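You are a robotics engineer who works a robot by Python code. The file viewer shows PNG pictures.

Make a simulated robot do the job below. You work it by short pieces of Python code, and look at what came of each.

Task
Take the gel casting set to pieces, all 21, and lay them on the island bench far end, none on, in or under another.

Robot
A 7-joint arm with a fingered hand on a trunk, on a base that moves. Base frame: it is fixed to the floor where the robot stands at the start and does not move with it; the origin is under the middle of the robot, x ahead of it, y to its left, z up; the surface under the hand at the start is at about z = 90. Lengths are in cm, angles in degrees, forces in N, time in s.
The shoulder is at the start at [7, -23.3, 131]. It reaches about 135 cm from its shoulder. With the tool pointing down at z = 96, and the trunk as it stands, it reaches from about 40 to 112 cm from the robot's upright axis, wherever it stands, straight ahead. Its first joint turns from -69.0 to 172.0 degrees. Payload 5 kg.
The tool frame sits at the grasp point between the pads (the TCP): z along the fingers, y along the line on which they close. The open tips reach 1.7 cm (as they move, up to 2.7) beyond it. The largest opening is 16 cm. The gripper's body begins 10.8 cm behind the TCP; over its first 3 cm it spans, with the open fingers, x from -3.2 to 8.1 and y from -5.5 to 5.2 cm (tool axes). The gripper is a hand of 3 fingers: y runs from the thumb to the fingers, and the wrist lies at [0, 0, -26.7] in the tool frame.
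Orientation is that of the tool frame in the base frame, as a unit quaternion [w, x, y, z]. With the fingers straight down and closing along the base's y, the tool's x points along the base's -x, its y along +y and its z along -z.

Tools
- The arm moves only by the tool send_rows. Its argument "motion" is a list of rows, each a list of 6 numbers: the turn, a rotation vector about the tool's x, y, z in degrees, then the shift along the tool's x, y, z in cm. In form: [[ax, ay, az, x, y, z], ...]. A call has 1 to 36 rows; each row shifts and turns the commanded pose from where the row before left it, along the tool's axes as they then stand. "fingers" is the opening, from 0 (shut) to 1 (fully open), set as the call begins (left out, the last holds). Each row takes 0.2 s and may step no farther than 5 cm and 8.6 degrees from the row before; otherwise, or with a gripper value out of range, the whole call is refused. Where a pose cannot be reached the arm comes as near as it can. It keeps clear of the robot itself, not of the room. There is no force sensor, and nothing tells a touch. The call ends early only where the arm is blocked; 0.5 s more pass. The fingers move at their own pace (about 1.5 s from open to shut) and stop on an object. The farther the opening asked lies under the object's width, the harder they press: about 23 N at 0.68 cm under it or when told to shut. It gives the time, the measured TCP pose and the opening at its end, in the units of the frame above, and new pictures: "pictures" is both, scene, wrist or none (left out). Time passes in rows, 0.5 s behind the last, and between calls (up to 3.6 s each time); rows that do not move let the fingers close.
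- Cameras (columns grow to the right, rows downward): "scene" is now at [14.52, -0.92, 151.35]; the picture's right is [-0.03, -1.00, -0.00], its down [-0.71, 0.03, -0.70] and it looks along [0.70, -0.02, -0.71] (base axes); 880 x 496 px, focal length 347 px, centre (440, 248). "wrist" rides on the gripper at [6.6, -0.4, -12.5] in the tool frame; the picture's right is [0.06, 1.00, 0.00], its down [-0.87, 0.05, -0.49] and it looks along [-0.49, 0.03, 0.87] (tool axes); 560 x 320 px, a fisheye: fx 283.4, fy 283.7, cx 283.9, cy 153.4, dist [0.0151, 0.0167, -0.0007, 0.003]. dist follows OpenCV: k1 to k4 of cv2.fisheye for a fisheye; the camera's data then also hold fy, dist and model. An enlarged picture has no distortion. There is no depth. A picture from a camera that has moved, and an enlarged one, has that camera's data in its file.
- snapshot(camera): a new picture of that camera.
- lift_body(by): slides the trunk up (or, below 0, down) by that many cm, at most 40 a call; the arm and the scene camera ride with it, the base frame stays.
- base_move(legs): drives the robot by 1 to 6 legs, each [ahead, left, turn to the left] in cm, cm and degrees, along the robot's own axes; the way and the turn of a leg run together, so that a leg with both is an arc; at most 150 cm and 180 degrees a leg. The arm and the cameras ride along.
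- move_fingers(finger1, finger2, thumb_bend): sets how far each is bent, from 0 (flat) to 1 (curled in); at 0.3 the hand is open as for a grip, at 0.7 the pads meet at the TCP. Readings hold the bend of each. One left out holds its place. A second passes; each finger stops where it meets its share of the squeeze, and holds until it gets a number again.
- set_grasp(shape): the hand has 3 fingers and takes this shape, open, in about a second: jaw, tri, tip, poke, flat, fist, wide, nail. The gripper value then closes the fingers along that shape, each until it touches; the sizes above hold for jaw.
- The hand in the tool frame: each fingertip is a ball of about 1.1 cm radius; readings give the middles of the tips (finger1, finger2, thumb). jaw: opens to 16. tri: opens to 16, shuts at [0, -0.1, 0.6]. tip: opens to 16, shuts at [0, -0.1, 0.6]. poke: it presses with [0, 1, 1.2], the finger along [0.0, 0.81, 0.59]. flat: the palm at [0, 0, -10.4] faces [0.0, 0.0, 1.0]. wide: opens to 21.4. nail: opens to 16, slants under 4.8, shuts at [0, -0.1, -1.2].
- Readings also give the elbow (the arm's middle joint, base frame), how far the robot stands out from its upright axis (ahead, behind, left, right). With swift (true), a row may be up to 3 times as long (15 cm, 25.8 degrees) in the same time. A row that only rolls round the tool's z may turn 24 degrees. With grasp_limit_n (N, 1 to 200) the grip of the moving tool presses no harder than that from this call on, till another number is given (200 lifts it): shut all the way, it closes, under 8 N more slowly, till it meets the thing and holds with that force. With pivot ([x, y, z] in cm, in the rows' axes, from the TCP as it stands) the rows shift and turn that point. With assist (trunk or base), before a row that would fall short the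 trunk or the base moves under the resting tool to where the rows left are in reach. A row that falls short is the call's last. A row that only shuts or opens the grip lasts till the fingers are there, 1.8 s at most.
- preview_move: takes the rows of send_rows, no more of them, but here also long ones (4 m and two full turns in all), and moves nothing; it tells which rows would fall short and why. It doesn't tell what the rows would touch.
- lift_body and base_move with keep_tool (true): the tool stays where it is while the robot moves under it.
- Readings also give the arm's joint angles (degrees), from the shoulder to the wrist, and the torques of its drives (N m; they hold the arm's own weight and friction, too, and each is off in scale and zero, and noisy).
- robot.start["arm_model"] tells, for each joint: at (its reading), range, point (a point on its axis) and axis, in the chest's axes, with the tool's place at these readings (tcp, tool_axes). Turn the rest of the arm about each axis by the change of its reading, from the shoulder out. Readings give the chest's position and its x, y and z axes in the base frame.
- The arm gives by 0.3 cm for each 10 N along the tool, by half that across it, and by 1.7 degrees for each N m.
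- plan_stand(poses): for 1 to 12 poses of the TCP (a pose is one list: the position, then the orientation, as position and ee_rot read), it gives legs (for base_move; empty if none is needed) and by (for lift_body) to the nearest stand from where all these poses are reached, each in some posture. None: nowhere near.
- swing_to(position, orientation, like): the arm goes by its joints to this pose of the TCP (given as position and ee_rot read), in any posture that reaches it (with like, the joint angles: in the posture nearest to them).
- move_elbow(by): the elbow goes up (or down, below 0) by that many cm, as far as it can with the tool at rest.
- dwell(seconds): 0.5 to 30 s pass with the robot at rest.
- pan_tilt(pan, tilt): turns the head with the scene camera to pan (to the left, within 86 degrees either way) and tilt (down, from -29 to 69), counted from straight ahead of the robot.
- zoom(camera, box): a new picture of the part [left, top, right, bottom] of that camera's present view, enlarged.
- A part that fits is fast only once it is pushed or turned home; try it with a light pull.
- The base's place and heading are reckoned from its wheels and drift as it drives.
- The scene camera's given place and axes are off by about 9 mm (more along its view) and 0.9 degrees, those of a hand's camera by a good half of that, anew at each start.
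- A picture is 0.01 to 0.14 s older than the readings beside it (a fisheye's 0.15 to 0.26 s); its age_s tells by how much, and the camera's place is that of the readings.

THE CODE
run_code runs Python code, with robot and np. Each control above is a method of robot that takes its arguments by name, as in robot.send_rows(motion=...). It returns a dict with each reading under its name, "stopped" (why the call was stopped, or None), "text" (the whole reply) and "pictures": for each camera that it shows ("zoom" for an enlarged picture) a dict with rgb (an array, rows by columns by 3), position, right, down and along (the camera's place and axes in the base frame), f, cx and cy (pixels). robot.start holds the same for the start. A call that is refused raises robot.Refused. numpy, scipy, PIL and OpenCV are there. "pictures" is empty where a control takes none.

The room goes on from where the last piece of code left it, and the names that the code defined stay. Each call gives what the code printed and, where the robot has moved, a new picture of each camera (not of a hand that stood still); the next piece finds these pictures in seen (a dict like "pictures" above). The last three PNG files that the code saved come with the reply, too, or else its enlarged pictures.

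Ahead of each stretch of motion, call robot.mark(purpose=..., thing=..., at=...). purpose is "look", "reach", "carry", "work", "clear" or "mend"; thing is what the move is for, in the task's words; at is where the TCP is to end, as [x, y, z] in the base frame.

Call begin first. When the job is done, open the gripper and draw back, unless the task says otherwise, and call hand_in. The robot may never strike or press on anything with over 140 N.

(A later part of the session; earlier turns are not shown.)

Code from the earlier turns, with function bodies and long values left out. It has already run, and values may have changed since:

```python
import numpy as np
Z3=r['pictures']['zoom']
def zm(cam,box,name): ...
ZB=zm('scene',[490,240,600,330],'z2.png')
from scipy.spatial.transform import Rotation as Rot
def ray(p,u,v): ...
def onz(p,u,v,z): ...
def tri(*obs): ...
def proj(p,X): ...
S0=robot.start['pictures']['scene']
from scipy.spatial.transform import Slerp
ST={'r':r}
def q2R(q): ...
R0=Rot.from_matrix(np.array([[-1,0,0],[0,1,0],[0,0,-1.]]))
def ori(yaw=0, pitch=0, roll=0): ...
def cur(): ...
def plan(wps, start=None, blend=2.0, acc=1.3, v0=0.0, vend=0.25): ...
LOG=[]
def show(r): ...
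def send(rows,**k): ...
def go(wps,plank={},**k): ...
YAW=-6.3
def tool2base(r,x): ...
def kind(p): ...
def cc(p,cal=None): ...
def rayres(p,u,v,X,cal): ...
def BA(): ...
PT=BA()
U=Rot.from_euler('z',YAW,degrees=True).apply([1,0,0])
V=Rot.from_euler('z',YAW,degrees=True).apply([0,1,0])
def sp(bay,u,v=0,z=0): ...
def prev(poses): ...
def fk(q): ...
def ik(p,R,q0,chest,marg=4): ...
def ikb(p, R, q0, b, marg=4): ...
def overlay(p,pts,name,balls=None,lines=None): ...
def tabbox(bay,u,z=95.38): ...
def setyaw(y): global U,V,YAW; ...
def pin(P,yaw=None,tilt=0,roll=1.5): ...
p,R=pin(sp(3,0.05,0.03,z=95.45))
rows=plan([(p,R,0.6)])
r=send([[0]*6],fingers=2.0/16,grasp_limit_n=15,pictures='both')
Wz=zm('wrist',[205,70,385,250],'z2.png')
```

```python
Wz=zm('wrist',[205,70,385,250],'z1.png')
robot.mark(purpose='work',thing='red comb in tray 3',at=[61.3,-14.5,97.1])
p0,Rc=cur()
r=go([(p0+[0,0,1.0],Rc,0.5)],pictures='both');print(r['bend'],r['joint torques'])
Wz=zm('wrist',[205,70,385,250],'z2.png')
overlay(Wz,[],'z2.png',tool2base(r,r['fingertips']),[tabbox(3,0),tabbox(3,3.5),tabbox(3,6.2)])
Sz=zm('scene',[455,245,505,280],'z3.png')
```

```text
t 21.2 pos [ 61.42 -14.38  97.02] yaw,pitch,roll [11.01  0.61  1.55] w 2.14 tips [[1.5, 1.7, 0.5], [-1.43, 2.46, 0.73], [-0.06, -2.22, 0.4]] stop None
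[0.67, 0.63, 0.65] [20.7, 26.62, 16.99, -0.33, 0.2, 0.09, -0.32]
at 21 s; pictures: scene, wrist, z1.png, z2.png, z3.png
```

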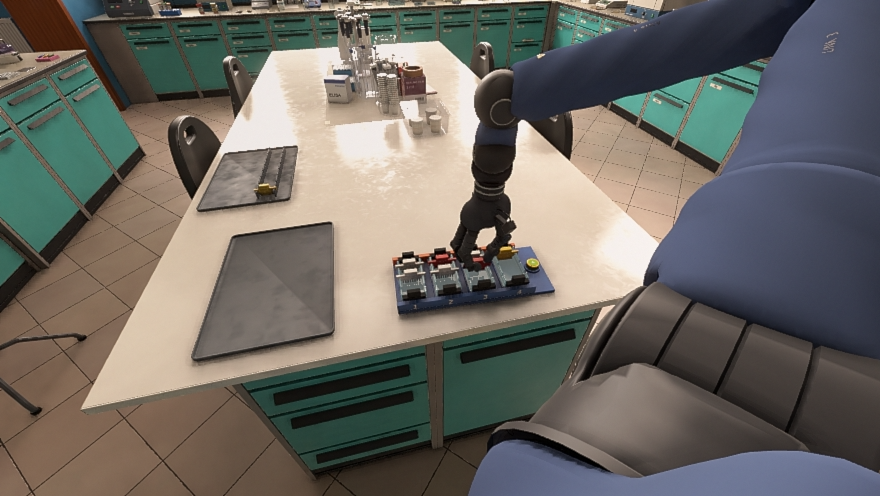

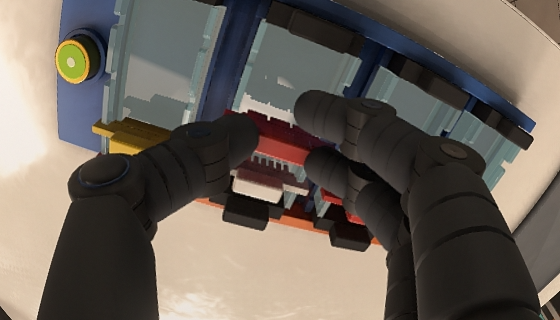

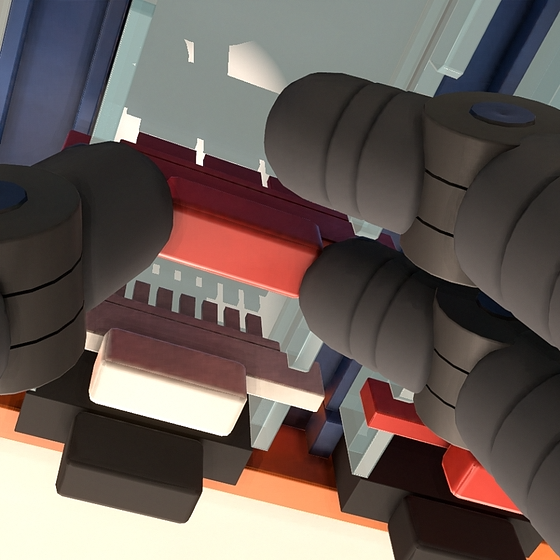

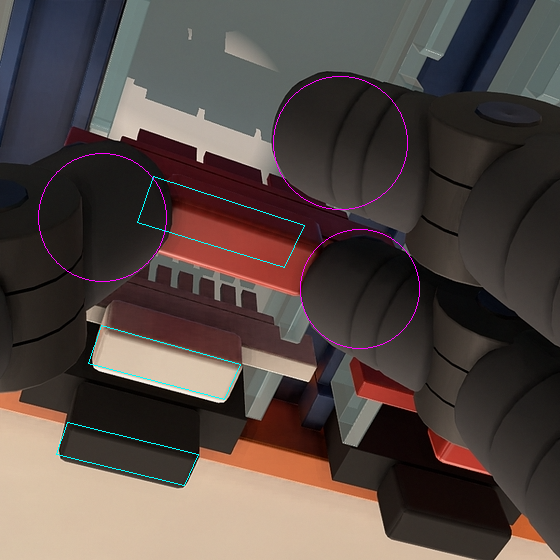

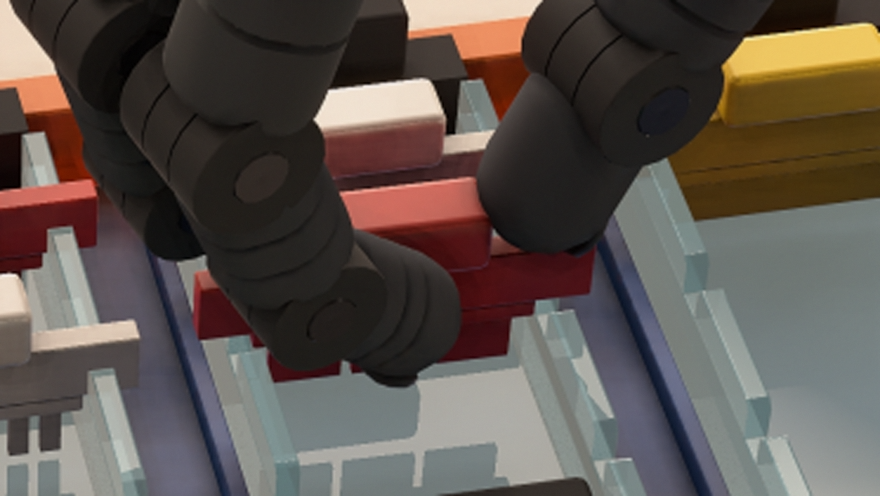

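```python
c=cc(Z3);o,d1=ray(c,0,79);_,d2=ray(c,560,162);n=np.cross(d1,d2)
for uv in [(300,347),(500,349),(700,350.5)]:
    a,d=ray(cc(S0),*uv);print('edge',a+d*((o-a)@n)/(d@n))
a,d=ray(cc(ZB),661,473);t=((PT['base_nr']-a)[:2]@d[:2])/(d[:2]@d[:2]);print('stand bottom',a+d*t)
B=[-5.9,9.75,28.1,0];qn=np.array(ST['r']['joint angles'])
for tl in (-25,-35,-45,-60):
    print(tl,np.array([ikb(*pin([x,y,91.6],0,tl),qn,B,3)[1] for x,y in ((80,-2),(80,-12),(80,-22),(80,-32),(80,-42),(87,3),(87,-7),(87,-17),(87,-27),(73,-42),(65,-45))]).round(1))
prev([pin(sp(3,0,z=101)),pin([85,-17,98],0,-35),pin([87,-17,91.6],0,-35)])
```

```text
edge [49.41 27.12 89.81]
edge [ 47.66 -12.93  89.65]
edge [ 45.97 -52.36  89.63]
stand bottom [ 51.94 -31.24  90.29]
-25 [0.  0.  0.  0.  0.  1.1 0.  0.  0.  0.  0. ]
-35 [0.  0.  0.  0.  0.  4.4 2.5 1.4 0.7 0.  0. ]
-45 [3.5 2.3 1.7 1.3 2.5 7.8 6.2 5.  4.3 0.  0. ]
-60 [ 7.6  6.2  5.9  6.7  8.1 11.6  9.9  9.2  9.5  5.5  3.4]
every row is in reach
fingertips at the last pose, as now bent (base frame): [[84.8, -16.0, 93.2], [86.9, -14.5, 91.6], [86.9, -19.3, 91.8]]
at 21 s; pictures: scene, wrist
```

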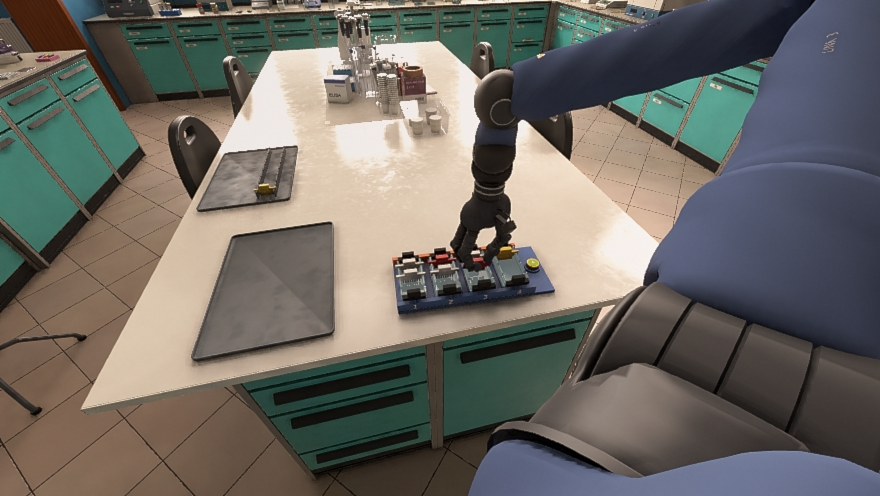

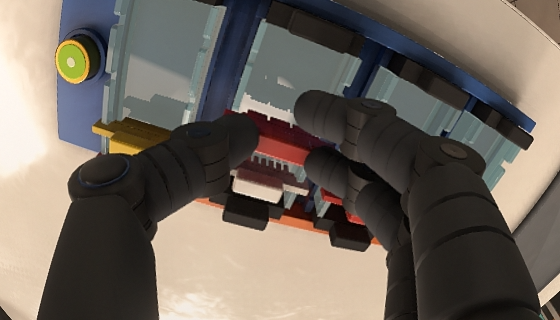

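```python
robot.mark(purpose='carry',thing='red comb from tray 3',at=list(map(float,pin([85,-17,91.6],0,-35)[0])))
p0,Rc=cur()
r=go([(p0+[0,0,5.0],Rc,2.5,2.0),(*pin([78,-16.5,101.5],-1,-24),4.0,4.0),(*pin([83.8,-17,94.9],0,-35),3.0)],pictures='both');print(r['bend'],r['joint angles'])
Wz=zm('wrist',[195,60,385,250],'z1.png')
u,v=proj(cc(r['pictures']['scene']),np.array([83,-17,93]))[0]
Sz=zm('scene',[u-35,v-22,u+35,v+22],'z2.png')
print(tool2base(r,r['fingertips']))
```

```text
t 24.1 pos [ 83.53 -17.14  95.7 ] yaw,pitch,roll [ 20.1  -32.91  12.91] w 2.15 tips [[1.5, 1.7, 0.5], [-1.47, 2.32, 0.66], [0.04, -2.19, 0.48]] stop None
[0.67, 0.64, 0.65] [-59.5, 142.2, 3.1, 71.6, -62.8, 69.8, 21.0]
[[ 81.68 -15.93  96.42]
 [ 83.8  -14.48  94.8 ]
 [ 83.71 -19.23  94.92]]
at 24 s; pictures: scene, wrist, z1.png, z2.png
```

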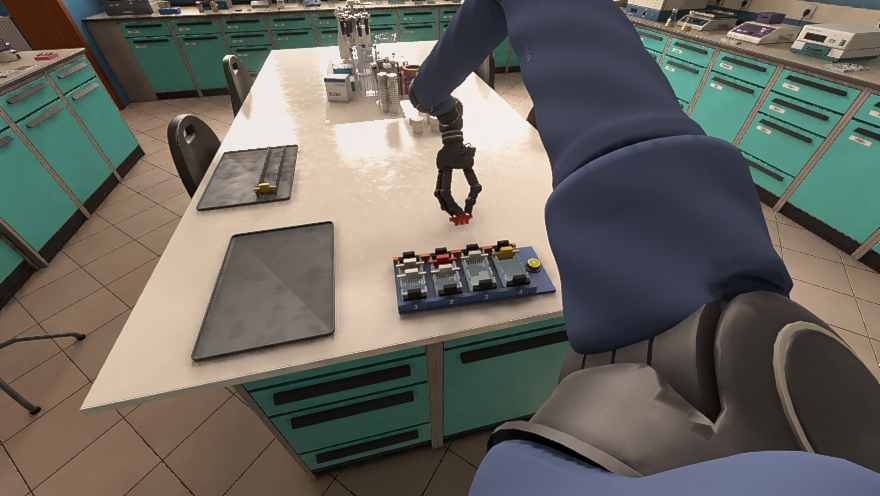

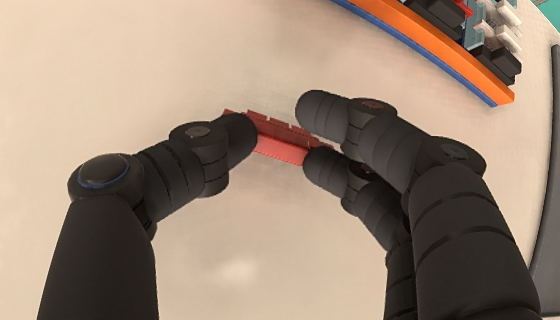

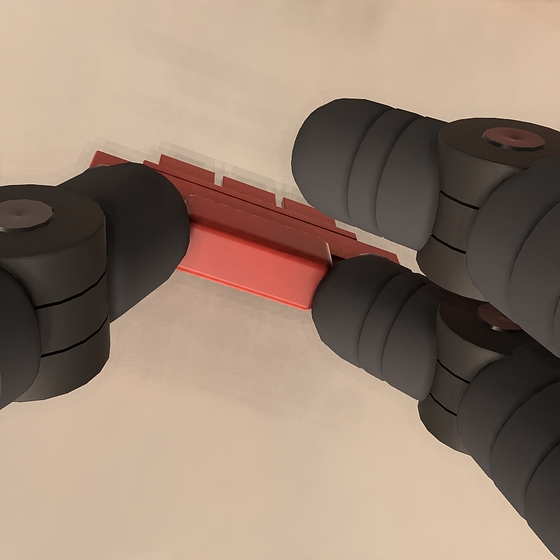

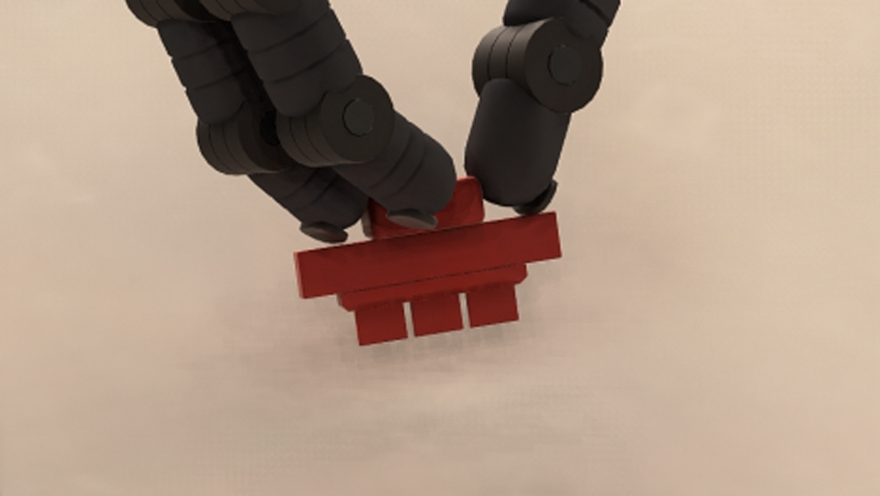

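```python
ZT=90.0;LC=4.0
def arc(xt,y,tilt=-35,zend=1.7,n=3):
    # teeth at xt; pinch goes round them
    a0=np.radians(-tilt);a1=np.arccos((zend-0.1)/LC)
    return [(*pin([xt+LC*np.sin(a),y,ZT+0.1+LC*np.cos(a)],0,tilt),0.8,0.3) for a in np.linspace(a0,a1,n)]
r=go(arc(81.45,-17),grasp_limit_n=5,pictures='both');print(r['bend'],r['joint torques'])
Wz=zm('wrist',[195,60,385,250],'z1.png')
u,v=proj(cc(r['pictures']['scene']),np.array([83,-17,92]))[0]
Sz=zm('scene',[u-35,v-22,u+35,v+22],'z2.png')
print(tool2base(r,r['fingertips']))
```

```text
t 25.5 pos [ 84.88 -17.26  92.8 ] yaw,pitch,roll [ 19.98 -32.93  12.87] w 2.0 tips [[1.47, 2.0, 0.65], [-1.51, 1.97, 0.57], [0.04, -2.19, 0.48]] stop None
[0.66, 0.65, 0.65] [54.46, 9.85, 4.65, -7.18, -0.73, 1.05, -0.08]
[[ 82.91 -15.75  93.44]
 [ 85.31 -14.92  91.88]
 [ 85.05 -19.36  92.02]]
at 25 s; pictures: scene, wrist, z1.png, z2.png
```

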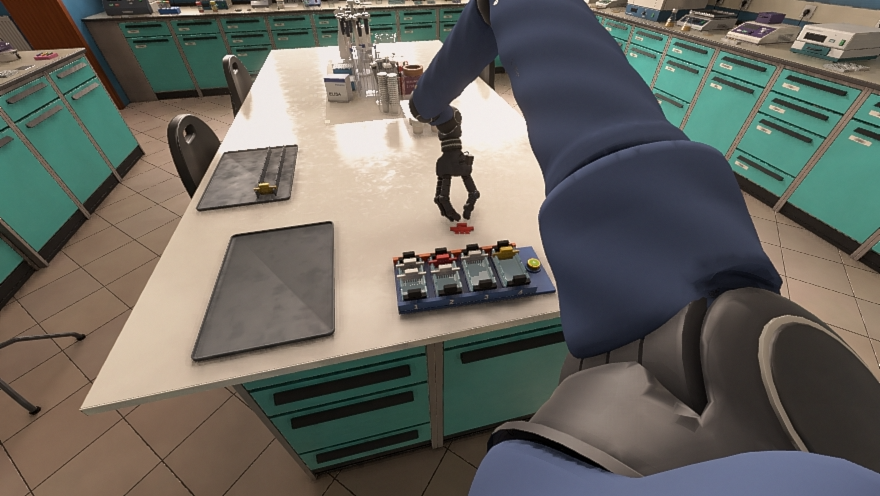

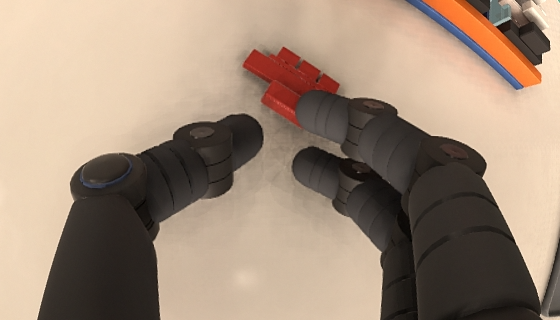

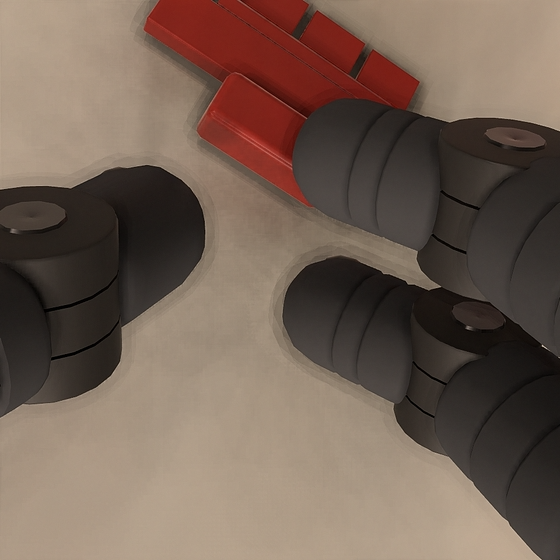

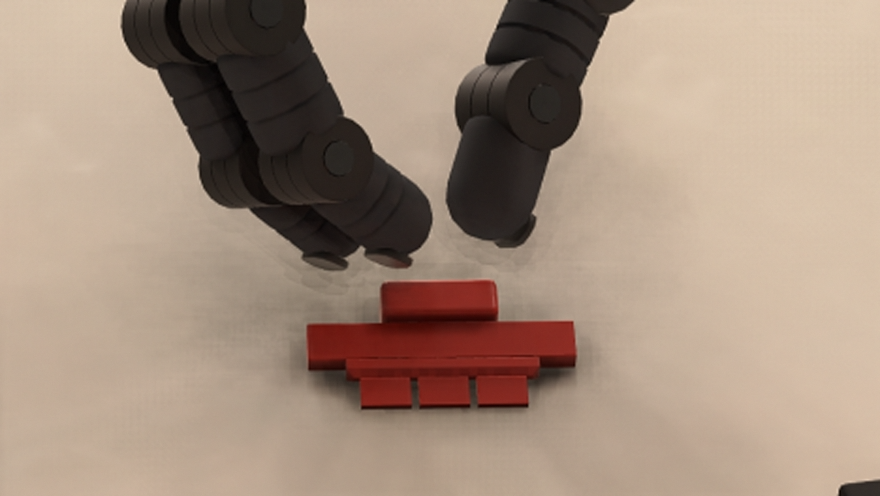

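```python
for a,b in (((143,29),(574,321)),((420,82),(362,405)),((197,130),(496,282)),((371,49),(411,405))):
    print(tri((cc(Wz),*a),(cc(Sz),*b)))
print(onz(cc(Wz),143,29,90.8),onz(cc(Wz),420,82,90.3),onz(cc(Wz),371,49,90.3),onz(cc(Wz),197,130,90.9))
Sg=zm('scene',[385,215,565,320],'z3.png')
overlay(Sg,[],'z3.png',None,[tabbox(b,u) for b in (1,2,3,4) for u in (-6.2,0,3.5,6.2)])
```

```text
(array([ 80.93, -20.06,  90.53]), [0.06, 0.06])
(array([ 79.7 , -13.91,  90.07]), [0.01, 0.01])
(array([ 82.65, -18.48,  90.84]), [0.04, 0.04])
(array([ 79.38, -15.17,  90.04]), [0.06, 0.06])
[ 81.01 -20.1   90.8 ] [ 79.8 -14.   90.3] [ 79.48 -15.3   90.3 ] [ 82.65 -18.52  90.9 ]
at 25 s; pictures: z3.png
```

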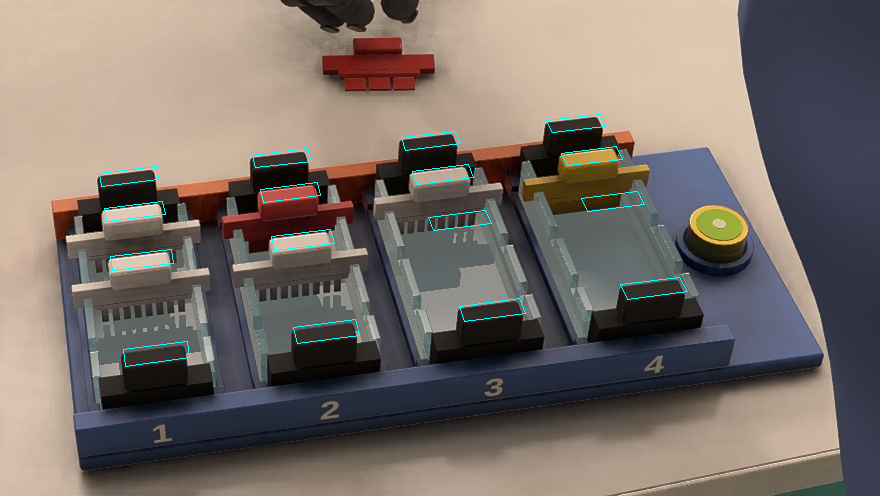

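```python
ZT=89.95;ZG=95.45
def wz(r,boxes,name='z1.png',box=[205,70,385,250]):
    p=zm('wrist',box,name);overlay(p,[],name,tool2base(r,r['fingertips']),boxes);return p
def sz(r,X,name='z2.png',h=22):
    u,v=proj(cc(r['pictures']['scene']),np.array(X))[0];return zm('scene',[u-h*1.6,v-h,u+h*1.6,v+h],name)
def L(x): return [round(float(a),2) for a in x]
def reach_comb(bay,u,thing,du=0,dv=0):
    p0,Rc=cur();p,R=pin(sp(bay,u+du,dv,z=ZG))
    robot.mark(purpose='reach',thing=thing,at=L(p))
    up=np.array([p0[0]-1,p0[1],99.5]);Rm=Slerp([0,1],Rot.concatenate([Rc,R]))(0.2)
    r=go([(up,Rm,3.5,3.0),(p+[0,0,4.5],R,4.0,2.5),(p+[0,0,0.9],R,2.0)],fingers=3.4/16,pictures='both')
    wz(r,[tabbox(bay,u),tabbox(bay,6.2)]);return r
r=reach_comb(3,3.5,'white comb in tray 3');sz(r,sp(3,3.5,z=95));
```

```text
t 28.1 pos [ 64.86 -14.71  96.69] yaw,pitch,roll [10.91  0.22  1.13] w 3.38 tips [[1.44, 2.67, 0.51], [-1.55, 2.72, 0.64], [0.0, -2.96, 0.46]] stop None
at 28 s; pictures: scene, wrist, z1.png, z2.png
```

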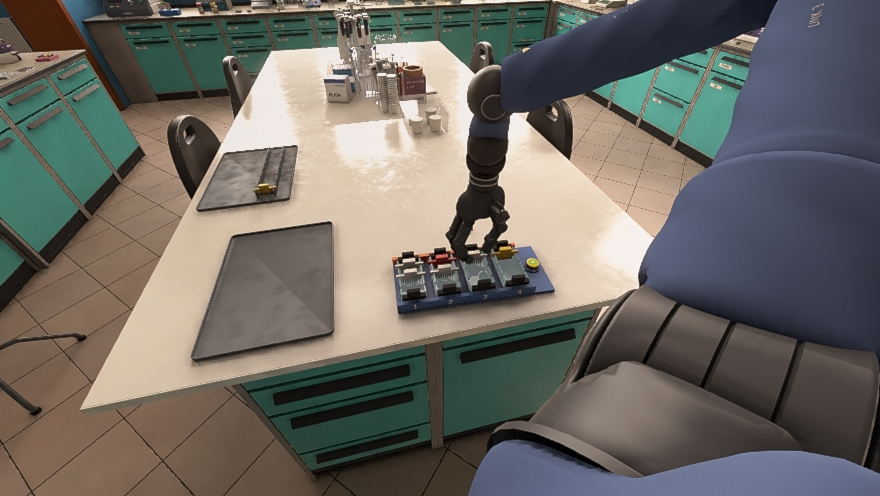

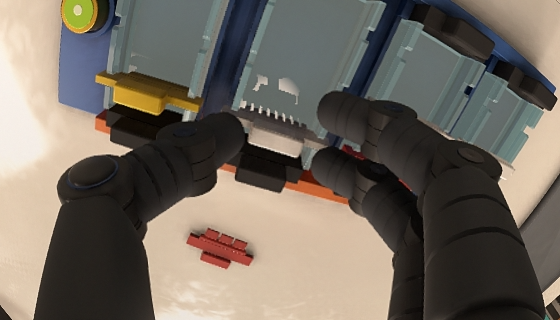

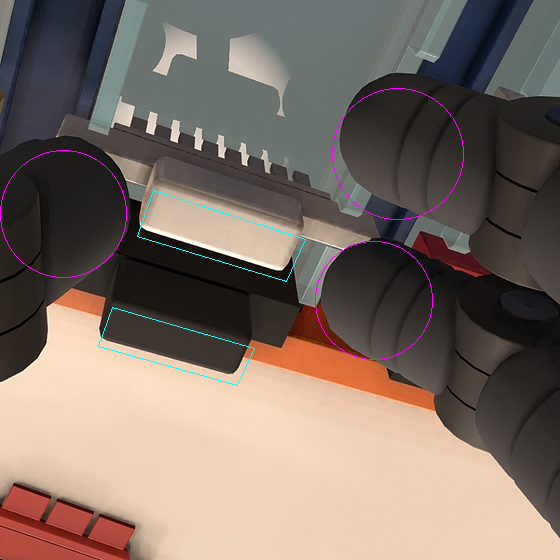

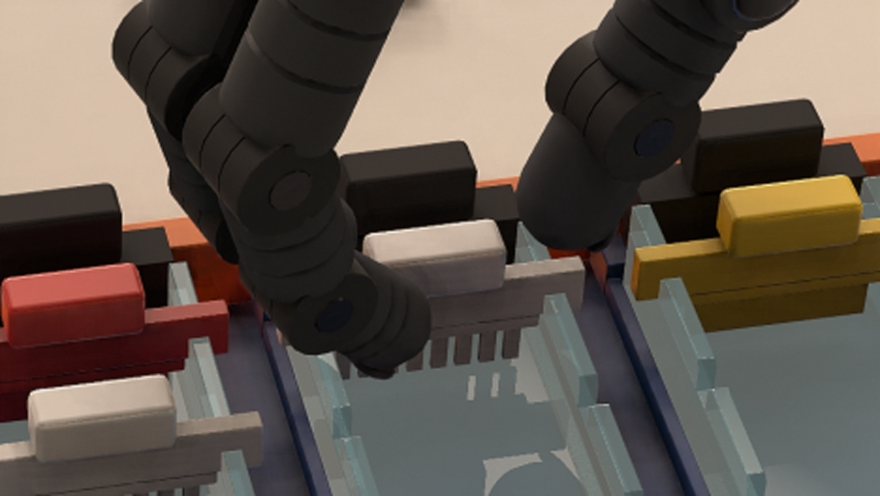

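```python
CMD={'T':None}
def send(rows,**k):
    r=robot.send_rows(motion=rows,**k);ST['r']=r;LOG.append(r);show(r)
    if CMD['T'] is not None:
        p,R=CMD['T']
        for q in rows: p=p+R.apply(q[3:]);R=R*Rot.from_rotvec(np.radians(q[:3]))
        CMD['T']=(p,R);print('   read-cmd',np.array(r['position'])-p,np.degrees((q2R(r['ee_rot'])*R.inv()).as_rotvec()))
    if r['stopped']: print(r['text'])
    return r
CMD['T']=cur()
def cur(): return CMD['T']
def pinch_comb(bay,u,du=0,dv=0,dz=0):
    p,R=pin(sp(bay,u+du,dv,z=ZG+dz))
    r=go([(p,R,0.6)])
    r=send([[0]*6],fingers=2.0/16,grasp_limit_n=15,pictures='both')
    return r
r=pinch_comb(3,3.5,-0.18,0.05);wz(r,[tabbox(3,3.5),tabbox(3,6.2)]);sz(r,sp(3,3.5,z=95));
```

```text
t 28.9 pos [ 64.58 -14.69  96.21] yaw,pitch,roll [11.47  0.5   1.56] w 3.38 tips [[1.44, 2.67, 0.51], [-1.55, 2.72, 0.64], [0.0, -2.96, 0.46]] stop None
   read-cmd [-0.11  0.02  0.16] [ 0.14 -0.04  0.48]
t 30.2 pos [ 64.5  -14.79  96.35] yaw,pitch,roll [11.47  0.62  1.55] w 2.18 tips [[1.49, 1.39, 0.44], [-1.51, 2.4, 0.6], [0.01, -2.02, 0.44]] stop None
   read-cmd [-0.19 -0.08  0.3 ] [ 0.15 -0.16  0.48]
at 30 s; pictures: scene, wrist, z1.png, z2.png
```

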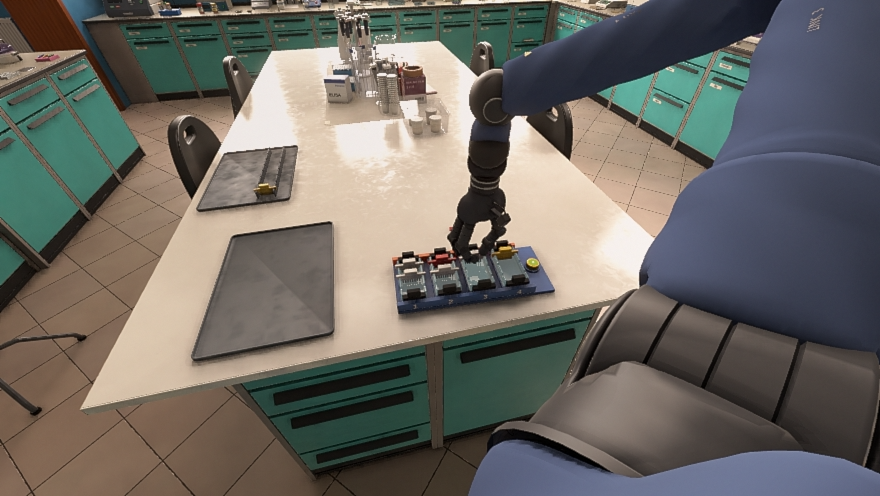

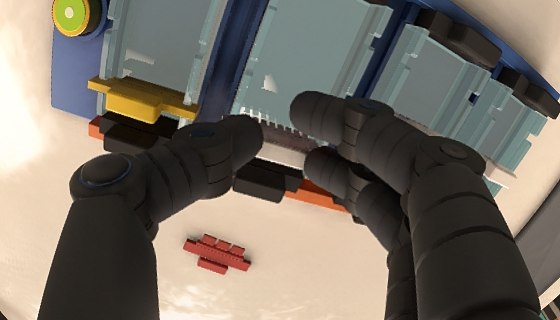

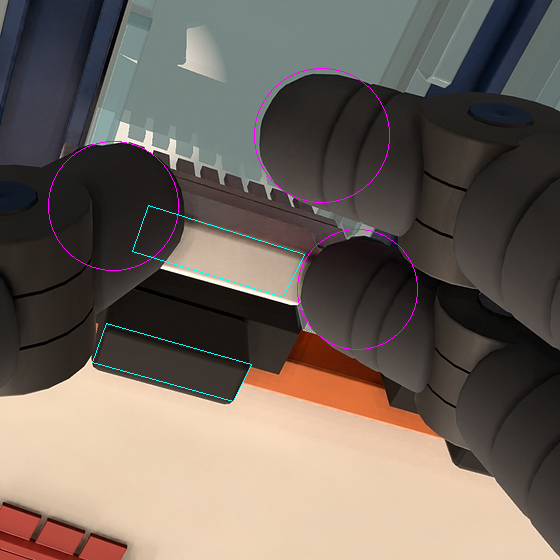

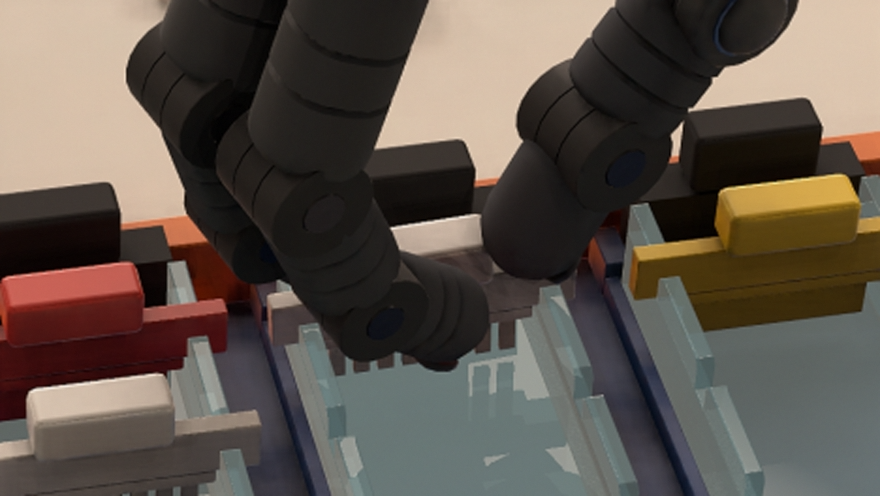

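```python
p0,Rc=cur()
robot.mark(purpose='work',thing='white comb in tray 3',at=L(p0+[0,0,1.2]))
r=go([(p0+[0,0,1.2],Rc,0.5)],pictures='both')
wz(r,[tabbox(3,3.5),tabbox(3,6.2)]);sz(r,sp(3,3.5,z=95));
```

```text
t 31.3 pos [ 64.69 -14.79  97.41] yaw,pitch,roll [11.47  0.62  1.55] w 2.11 tips [[1.51, 2.04, 0.58], [-1.45, 1.99, 0.66], [-0.01, -2.11, 0.42]] stop None
   read-cmd [-0.   -0.08  0.16] [ 0.15 -0.16  0.48]
at 31 s; pictures: scene, wrist, z1.png, z2.png
```

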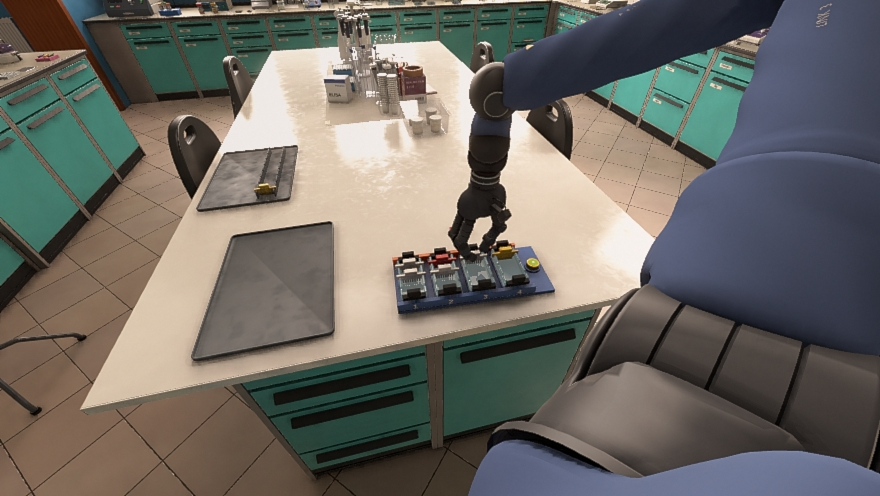

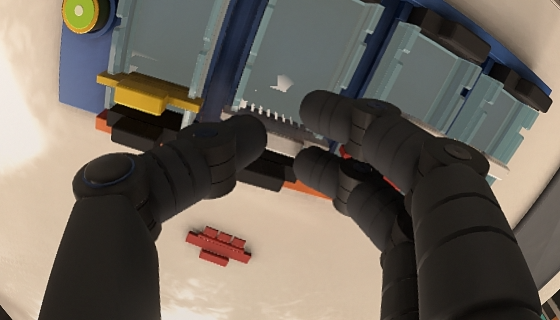

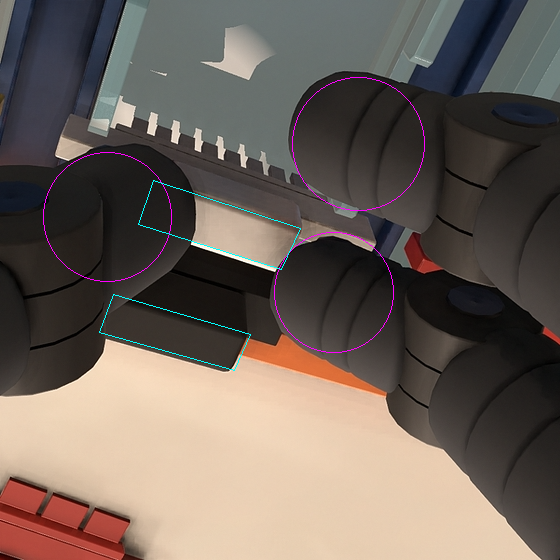

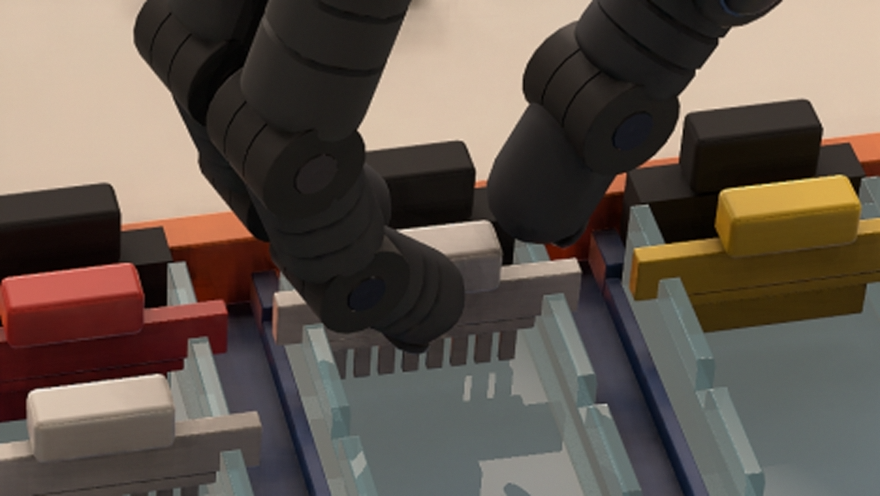

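```python
CMD['T']=(CMD['T'][0]+[-0.03,-0.04,0.12],Rot.from_rotvec(np.radians([0.1,-0.1,0.3]))*CMD['T'][1])
SK=-5.8;PC=np.array([-0.75,0.05,0.52]);ZG=95.17
def pin(P,yaw=None,tilt=0,roll=1.0):
    R=ori(YAW if yaw is None else yaw,tilt,roll)*R0.inv()*ori(SK)
    return np.array(P)-R.apply(PC),R
p,R=pin(sp(3,3.5,0,z=ZG))
robot.mark(purpose='mend',thing='white comb in tray 3',at=L(p))
r=go([(p+[0,0,1.6],R,1.0,0.4),(p,R,0.7)],fingers=3.8/16,pictures='both')
wz(r,[tabbox(3,3.5),tabbox(3,6.2)]);sz(r,sp(3,3.5,z=95));print(np.array([[(x-sp(3,3.5))@U,(x-sp(3,3.5))@V,x[2]] for x in tool2base(r,r['fingertips'])]))
```

```text
t 32.8 pos [ 64.78 -14.77  95.64] yaw,pitch,roll [-11.59   0.11   1.16] w 3.85 tips [[1.51, 2.9, 0.57], [-1.47, 2.9, 0.52], [-0.04, -3.07, 0.57]] stop None
   read-cmd [-0.11 -0.15 -0.05] [ 0.12 -0.24  0.01]
[[-2.05  2.91 95.13]
 [ 0.92  2.6  95.18]
 [-1.11 -3.19 95.01]]
at 33 s; pictures: scene, wrist, z1.png, z2.png
```

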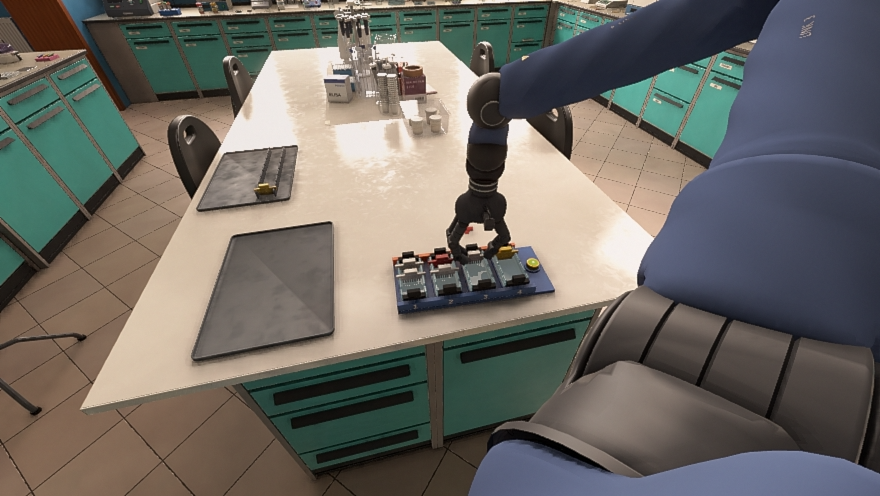

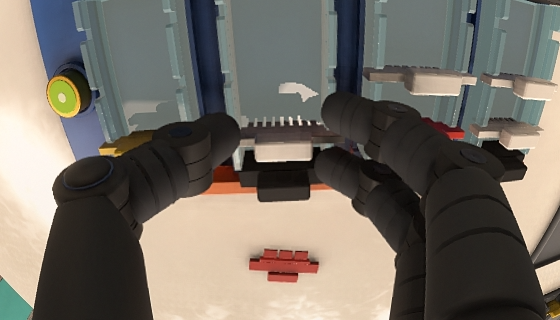

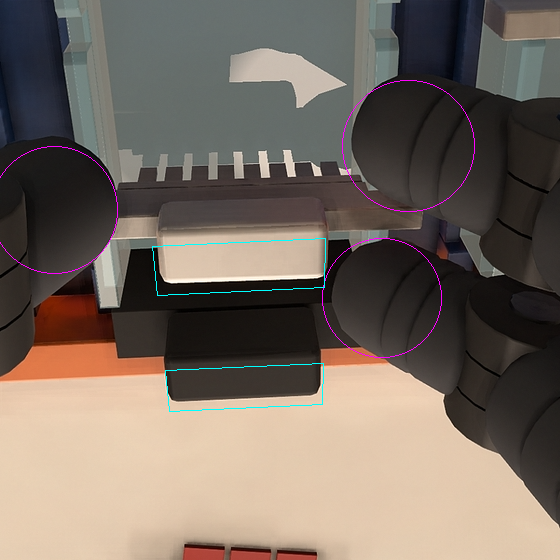

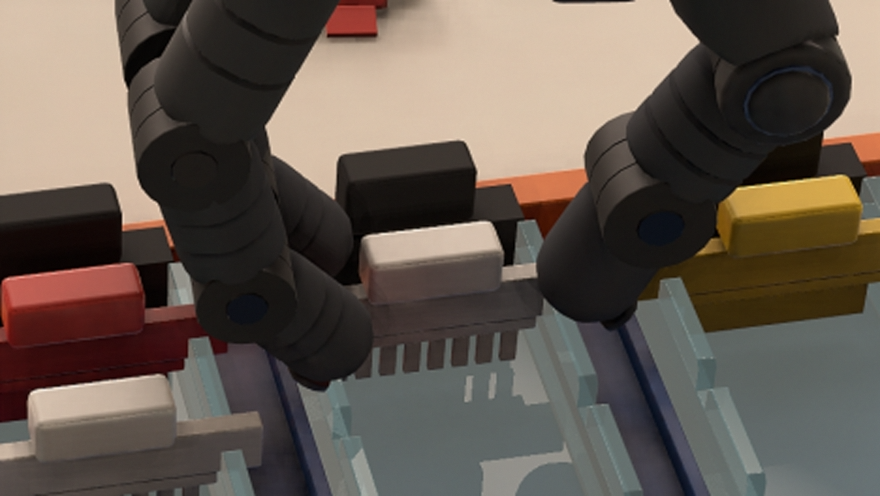

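```python
def loc(r,X): return np.array([[(x-X)@U,(x-X)@V,x[2]] for x in tool2base(r,r['fingertips'])])
p,R=pin(sp(3,3.5,0.15,z=ZG+0.03))
r=send(plan([(p,R,0.6)])+[[0]*6]*2,fingers=1.9/16,grasp_limit_n=12,pictures='both')
wz(r,[tabbox(3,3.5),tabbox(3,6.2)]);sz(r,sp(3,3.5,z=95));print(loc(r,sp(3,3.5)))
```

```text
t 33.9 pos [ 64.75 -14.56  95.65] yaw,pitch,roll [-11.48   0.11   1.16] w 2.54 tips [[1.52, 2.05, 0.54], [-1.48, 2.46, 0.59], [-0.01, -2.4, 0.38]] stop None
   read-cmd [-0.15 -0.09 -0.07] [ 0.12 -0.24  0.12]
[[-2.2   2.26 95.15]
 [ 0.83  2.38 95.11]
 [-1.12 -2.32 95.22]]
at 34 s; pictures: scene, wrist, z1.png, z2.png
```

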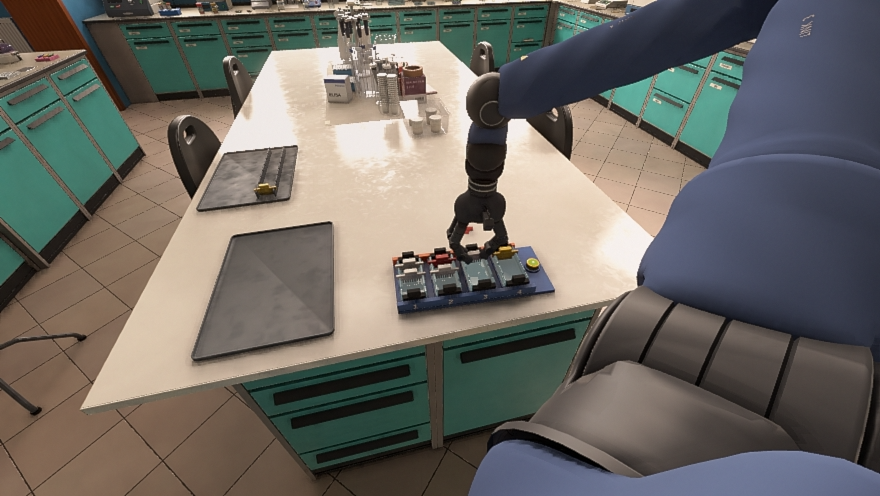

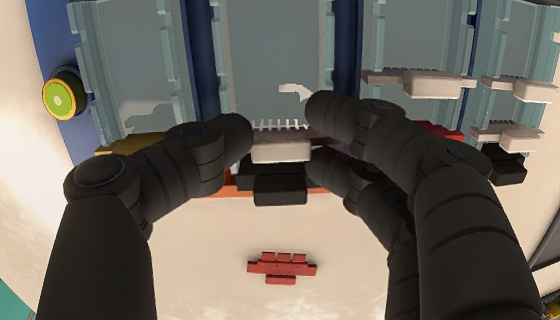

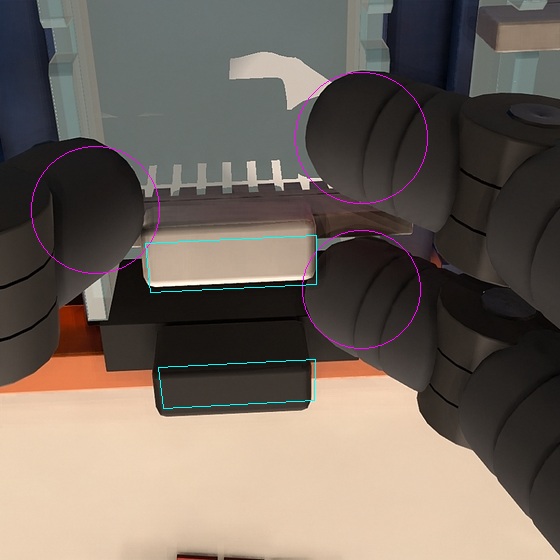

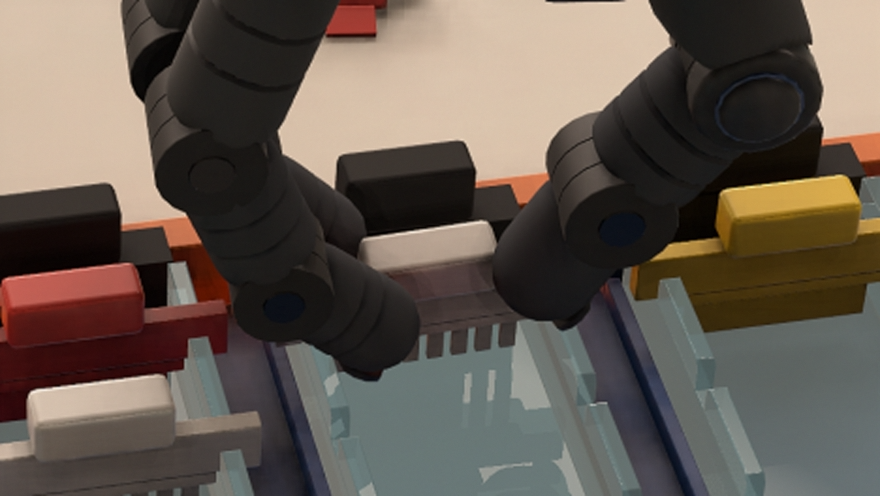

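```python
p0,Rc=cur()
robot.mark(purpose='carry',thing='white comb from tray 3',at=L(pin([83,-27,93.1],0,-38)[0]))
r=go([(p0+[0,0,2.0],Rc,0.7)],pictures='both')
wz(r,[tabbox(3,3.5),tabbox(3,6.2)]);sz(r,sp(3,3.5,z=95));
for y in (2,-7.5,-27,-36.5,-46,-55): 
    print(y,[round(ikb(*pin([82.5,y,93],0,t),qn,B,2)[1],1) for t in (-35,-40,-45,-50)])
```

```text
t 35.2 pos [ 64.85 -14.47  97.9 ] yaw,pitch,roll [-11.48   0.23   1.17] w 2.48 tips [[1.47, 1.9, 0.48], [-1.5, 2.39, 0.62], [-0.04, -2.39, 0.46]] stop None
   read-cmd [-0.05  0.    0.18] [ 0.11 -0.36  0.12]
2 [np.float64(1.3), np.float64(3.0), np.float64(4.8), np.float64(6.5)]
-7.5 [np.float64(0.0), np.float64(1.5), np.float64(3.4), np.float64(5.3)]
-27 [np.float64(0.0), np.float64(0.0), np.float64(1.5), np.float64(2.7)]
-36.5 [np.float64(0.0), np.float64(0.0), np.float64(1.8), np.float64(3.7)]
-46 [np.float64(0.0), np.float64(1.4), np.float64(3.3), np.float64(5.2)]
-55 [np.float64(1.1), np.float64(3.1), np.float64(5.0), np.float64(6.9)]
at 35 s; pictures: scene, wrist, z1.png, z2.png
```

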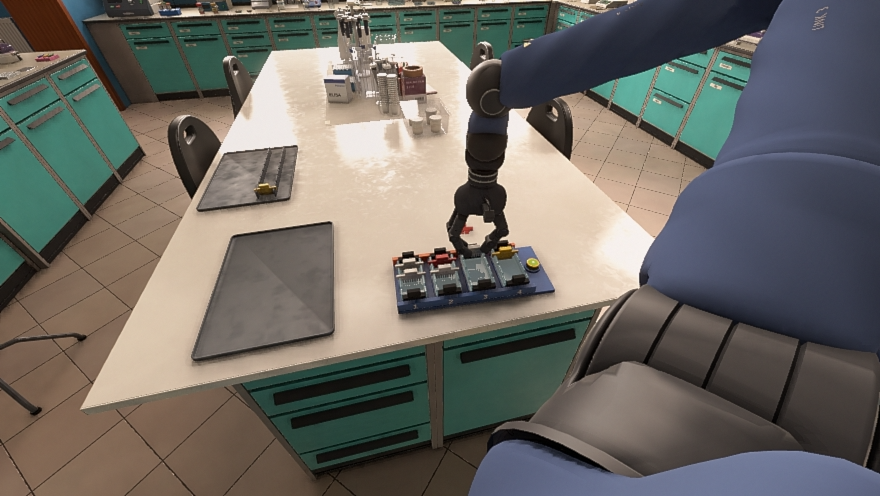

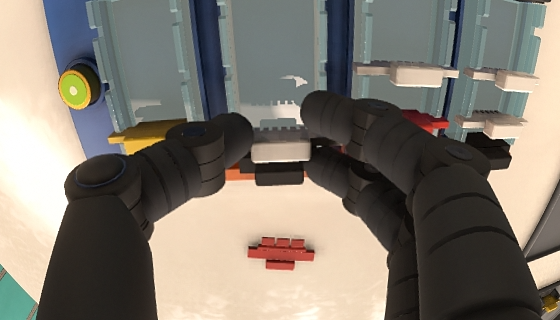

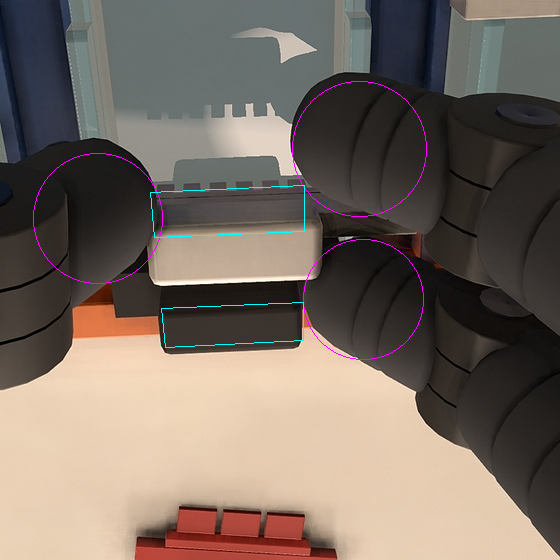

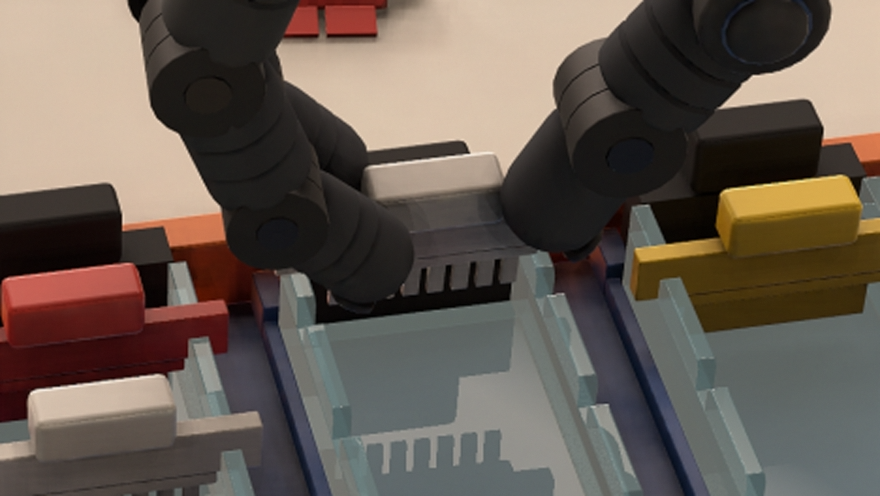

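```python
for y in (2,-7.5,-27,-36.5,-46,-55): 
    print(y,[float(round(ikb(*pin([78,y,92.6],0,t),qn,B,2)[1],1)) for t in (-35,-40,-45,-48)])
LC=3.65
def comb_pose(x,y,tilt,yaw=0): return np.array([x,y,ZT+0.1+LC*np.cos(np.radians(tilt))])
def carry_comb(x,y,tilt,yaw=0,**k):
    p0,Rc=cur();P=comb_pose(x,y,tilt);p,R=pin(P,yaw,tilt,0.5)
    top=np.array([p0[0],p0[1],101.3]);mid,Rm=pin([x-2.0,y,99.0],yaw,tilt*0.85)
    mid[1]=y+0.15*(p0[1]-y)
    rows=plan([(top,Rc,2.5,1.5),(mid,Rm,4.0,3.0),(p+[0,0,1.2],R,2.5,0.5),(p,R,0.6)])
    pv=robot.preview_move(motion=rows)['text'];print(len(rows),pv.split('\n')[0])
    assert pv.startswith('every row')
    return send(rows,pictures='both',**k),P
r,P=carry_comb(78,-27,-46);wz(r,[]);sz(r,P);print(tool2base(r,r['fingertips']))
```

```text
2 [0.0, 0.9, 2.7, 3.7]
-7.5 [0.0, 0.0, 1.2, 2.4]
-27 [0.0, 0.0, 0.1, 1.3]
-36.5 [0.0, 0.0, 0.0, 1.1]
-46 [0.0, 0.0, 1.4, 2.6]
-55 [0.0, 1.1, 3.1, 4.3]
13 every row is in reach
t 38.5 pos [ 77.78 -26.88  93.57] yaw,pitch,roll [ -8.31 -45.34  -5.59] w 2.34 tips [[1.5, 1.8, 0.47], [-1.49, 2.37, 0.61], [-0.04, -2.39, 0.46]] stop None
   read-cmd [-0.07  0.1   0.08] [-0.14 -0.39  0.09]
[[ 76.54 -24.93  94.18]
 [ 78.56 -24.67  91.92]
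 [ 77.3  -29.26  93.38]]
at 38 s; pictures: scene, wrist, z1.png, z2.png
```

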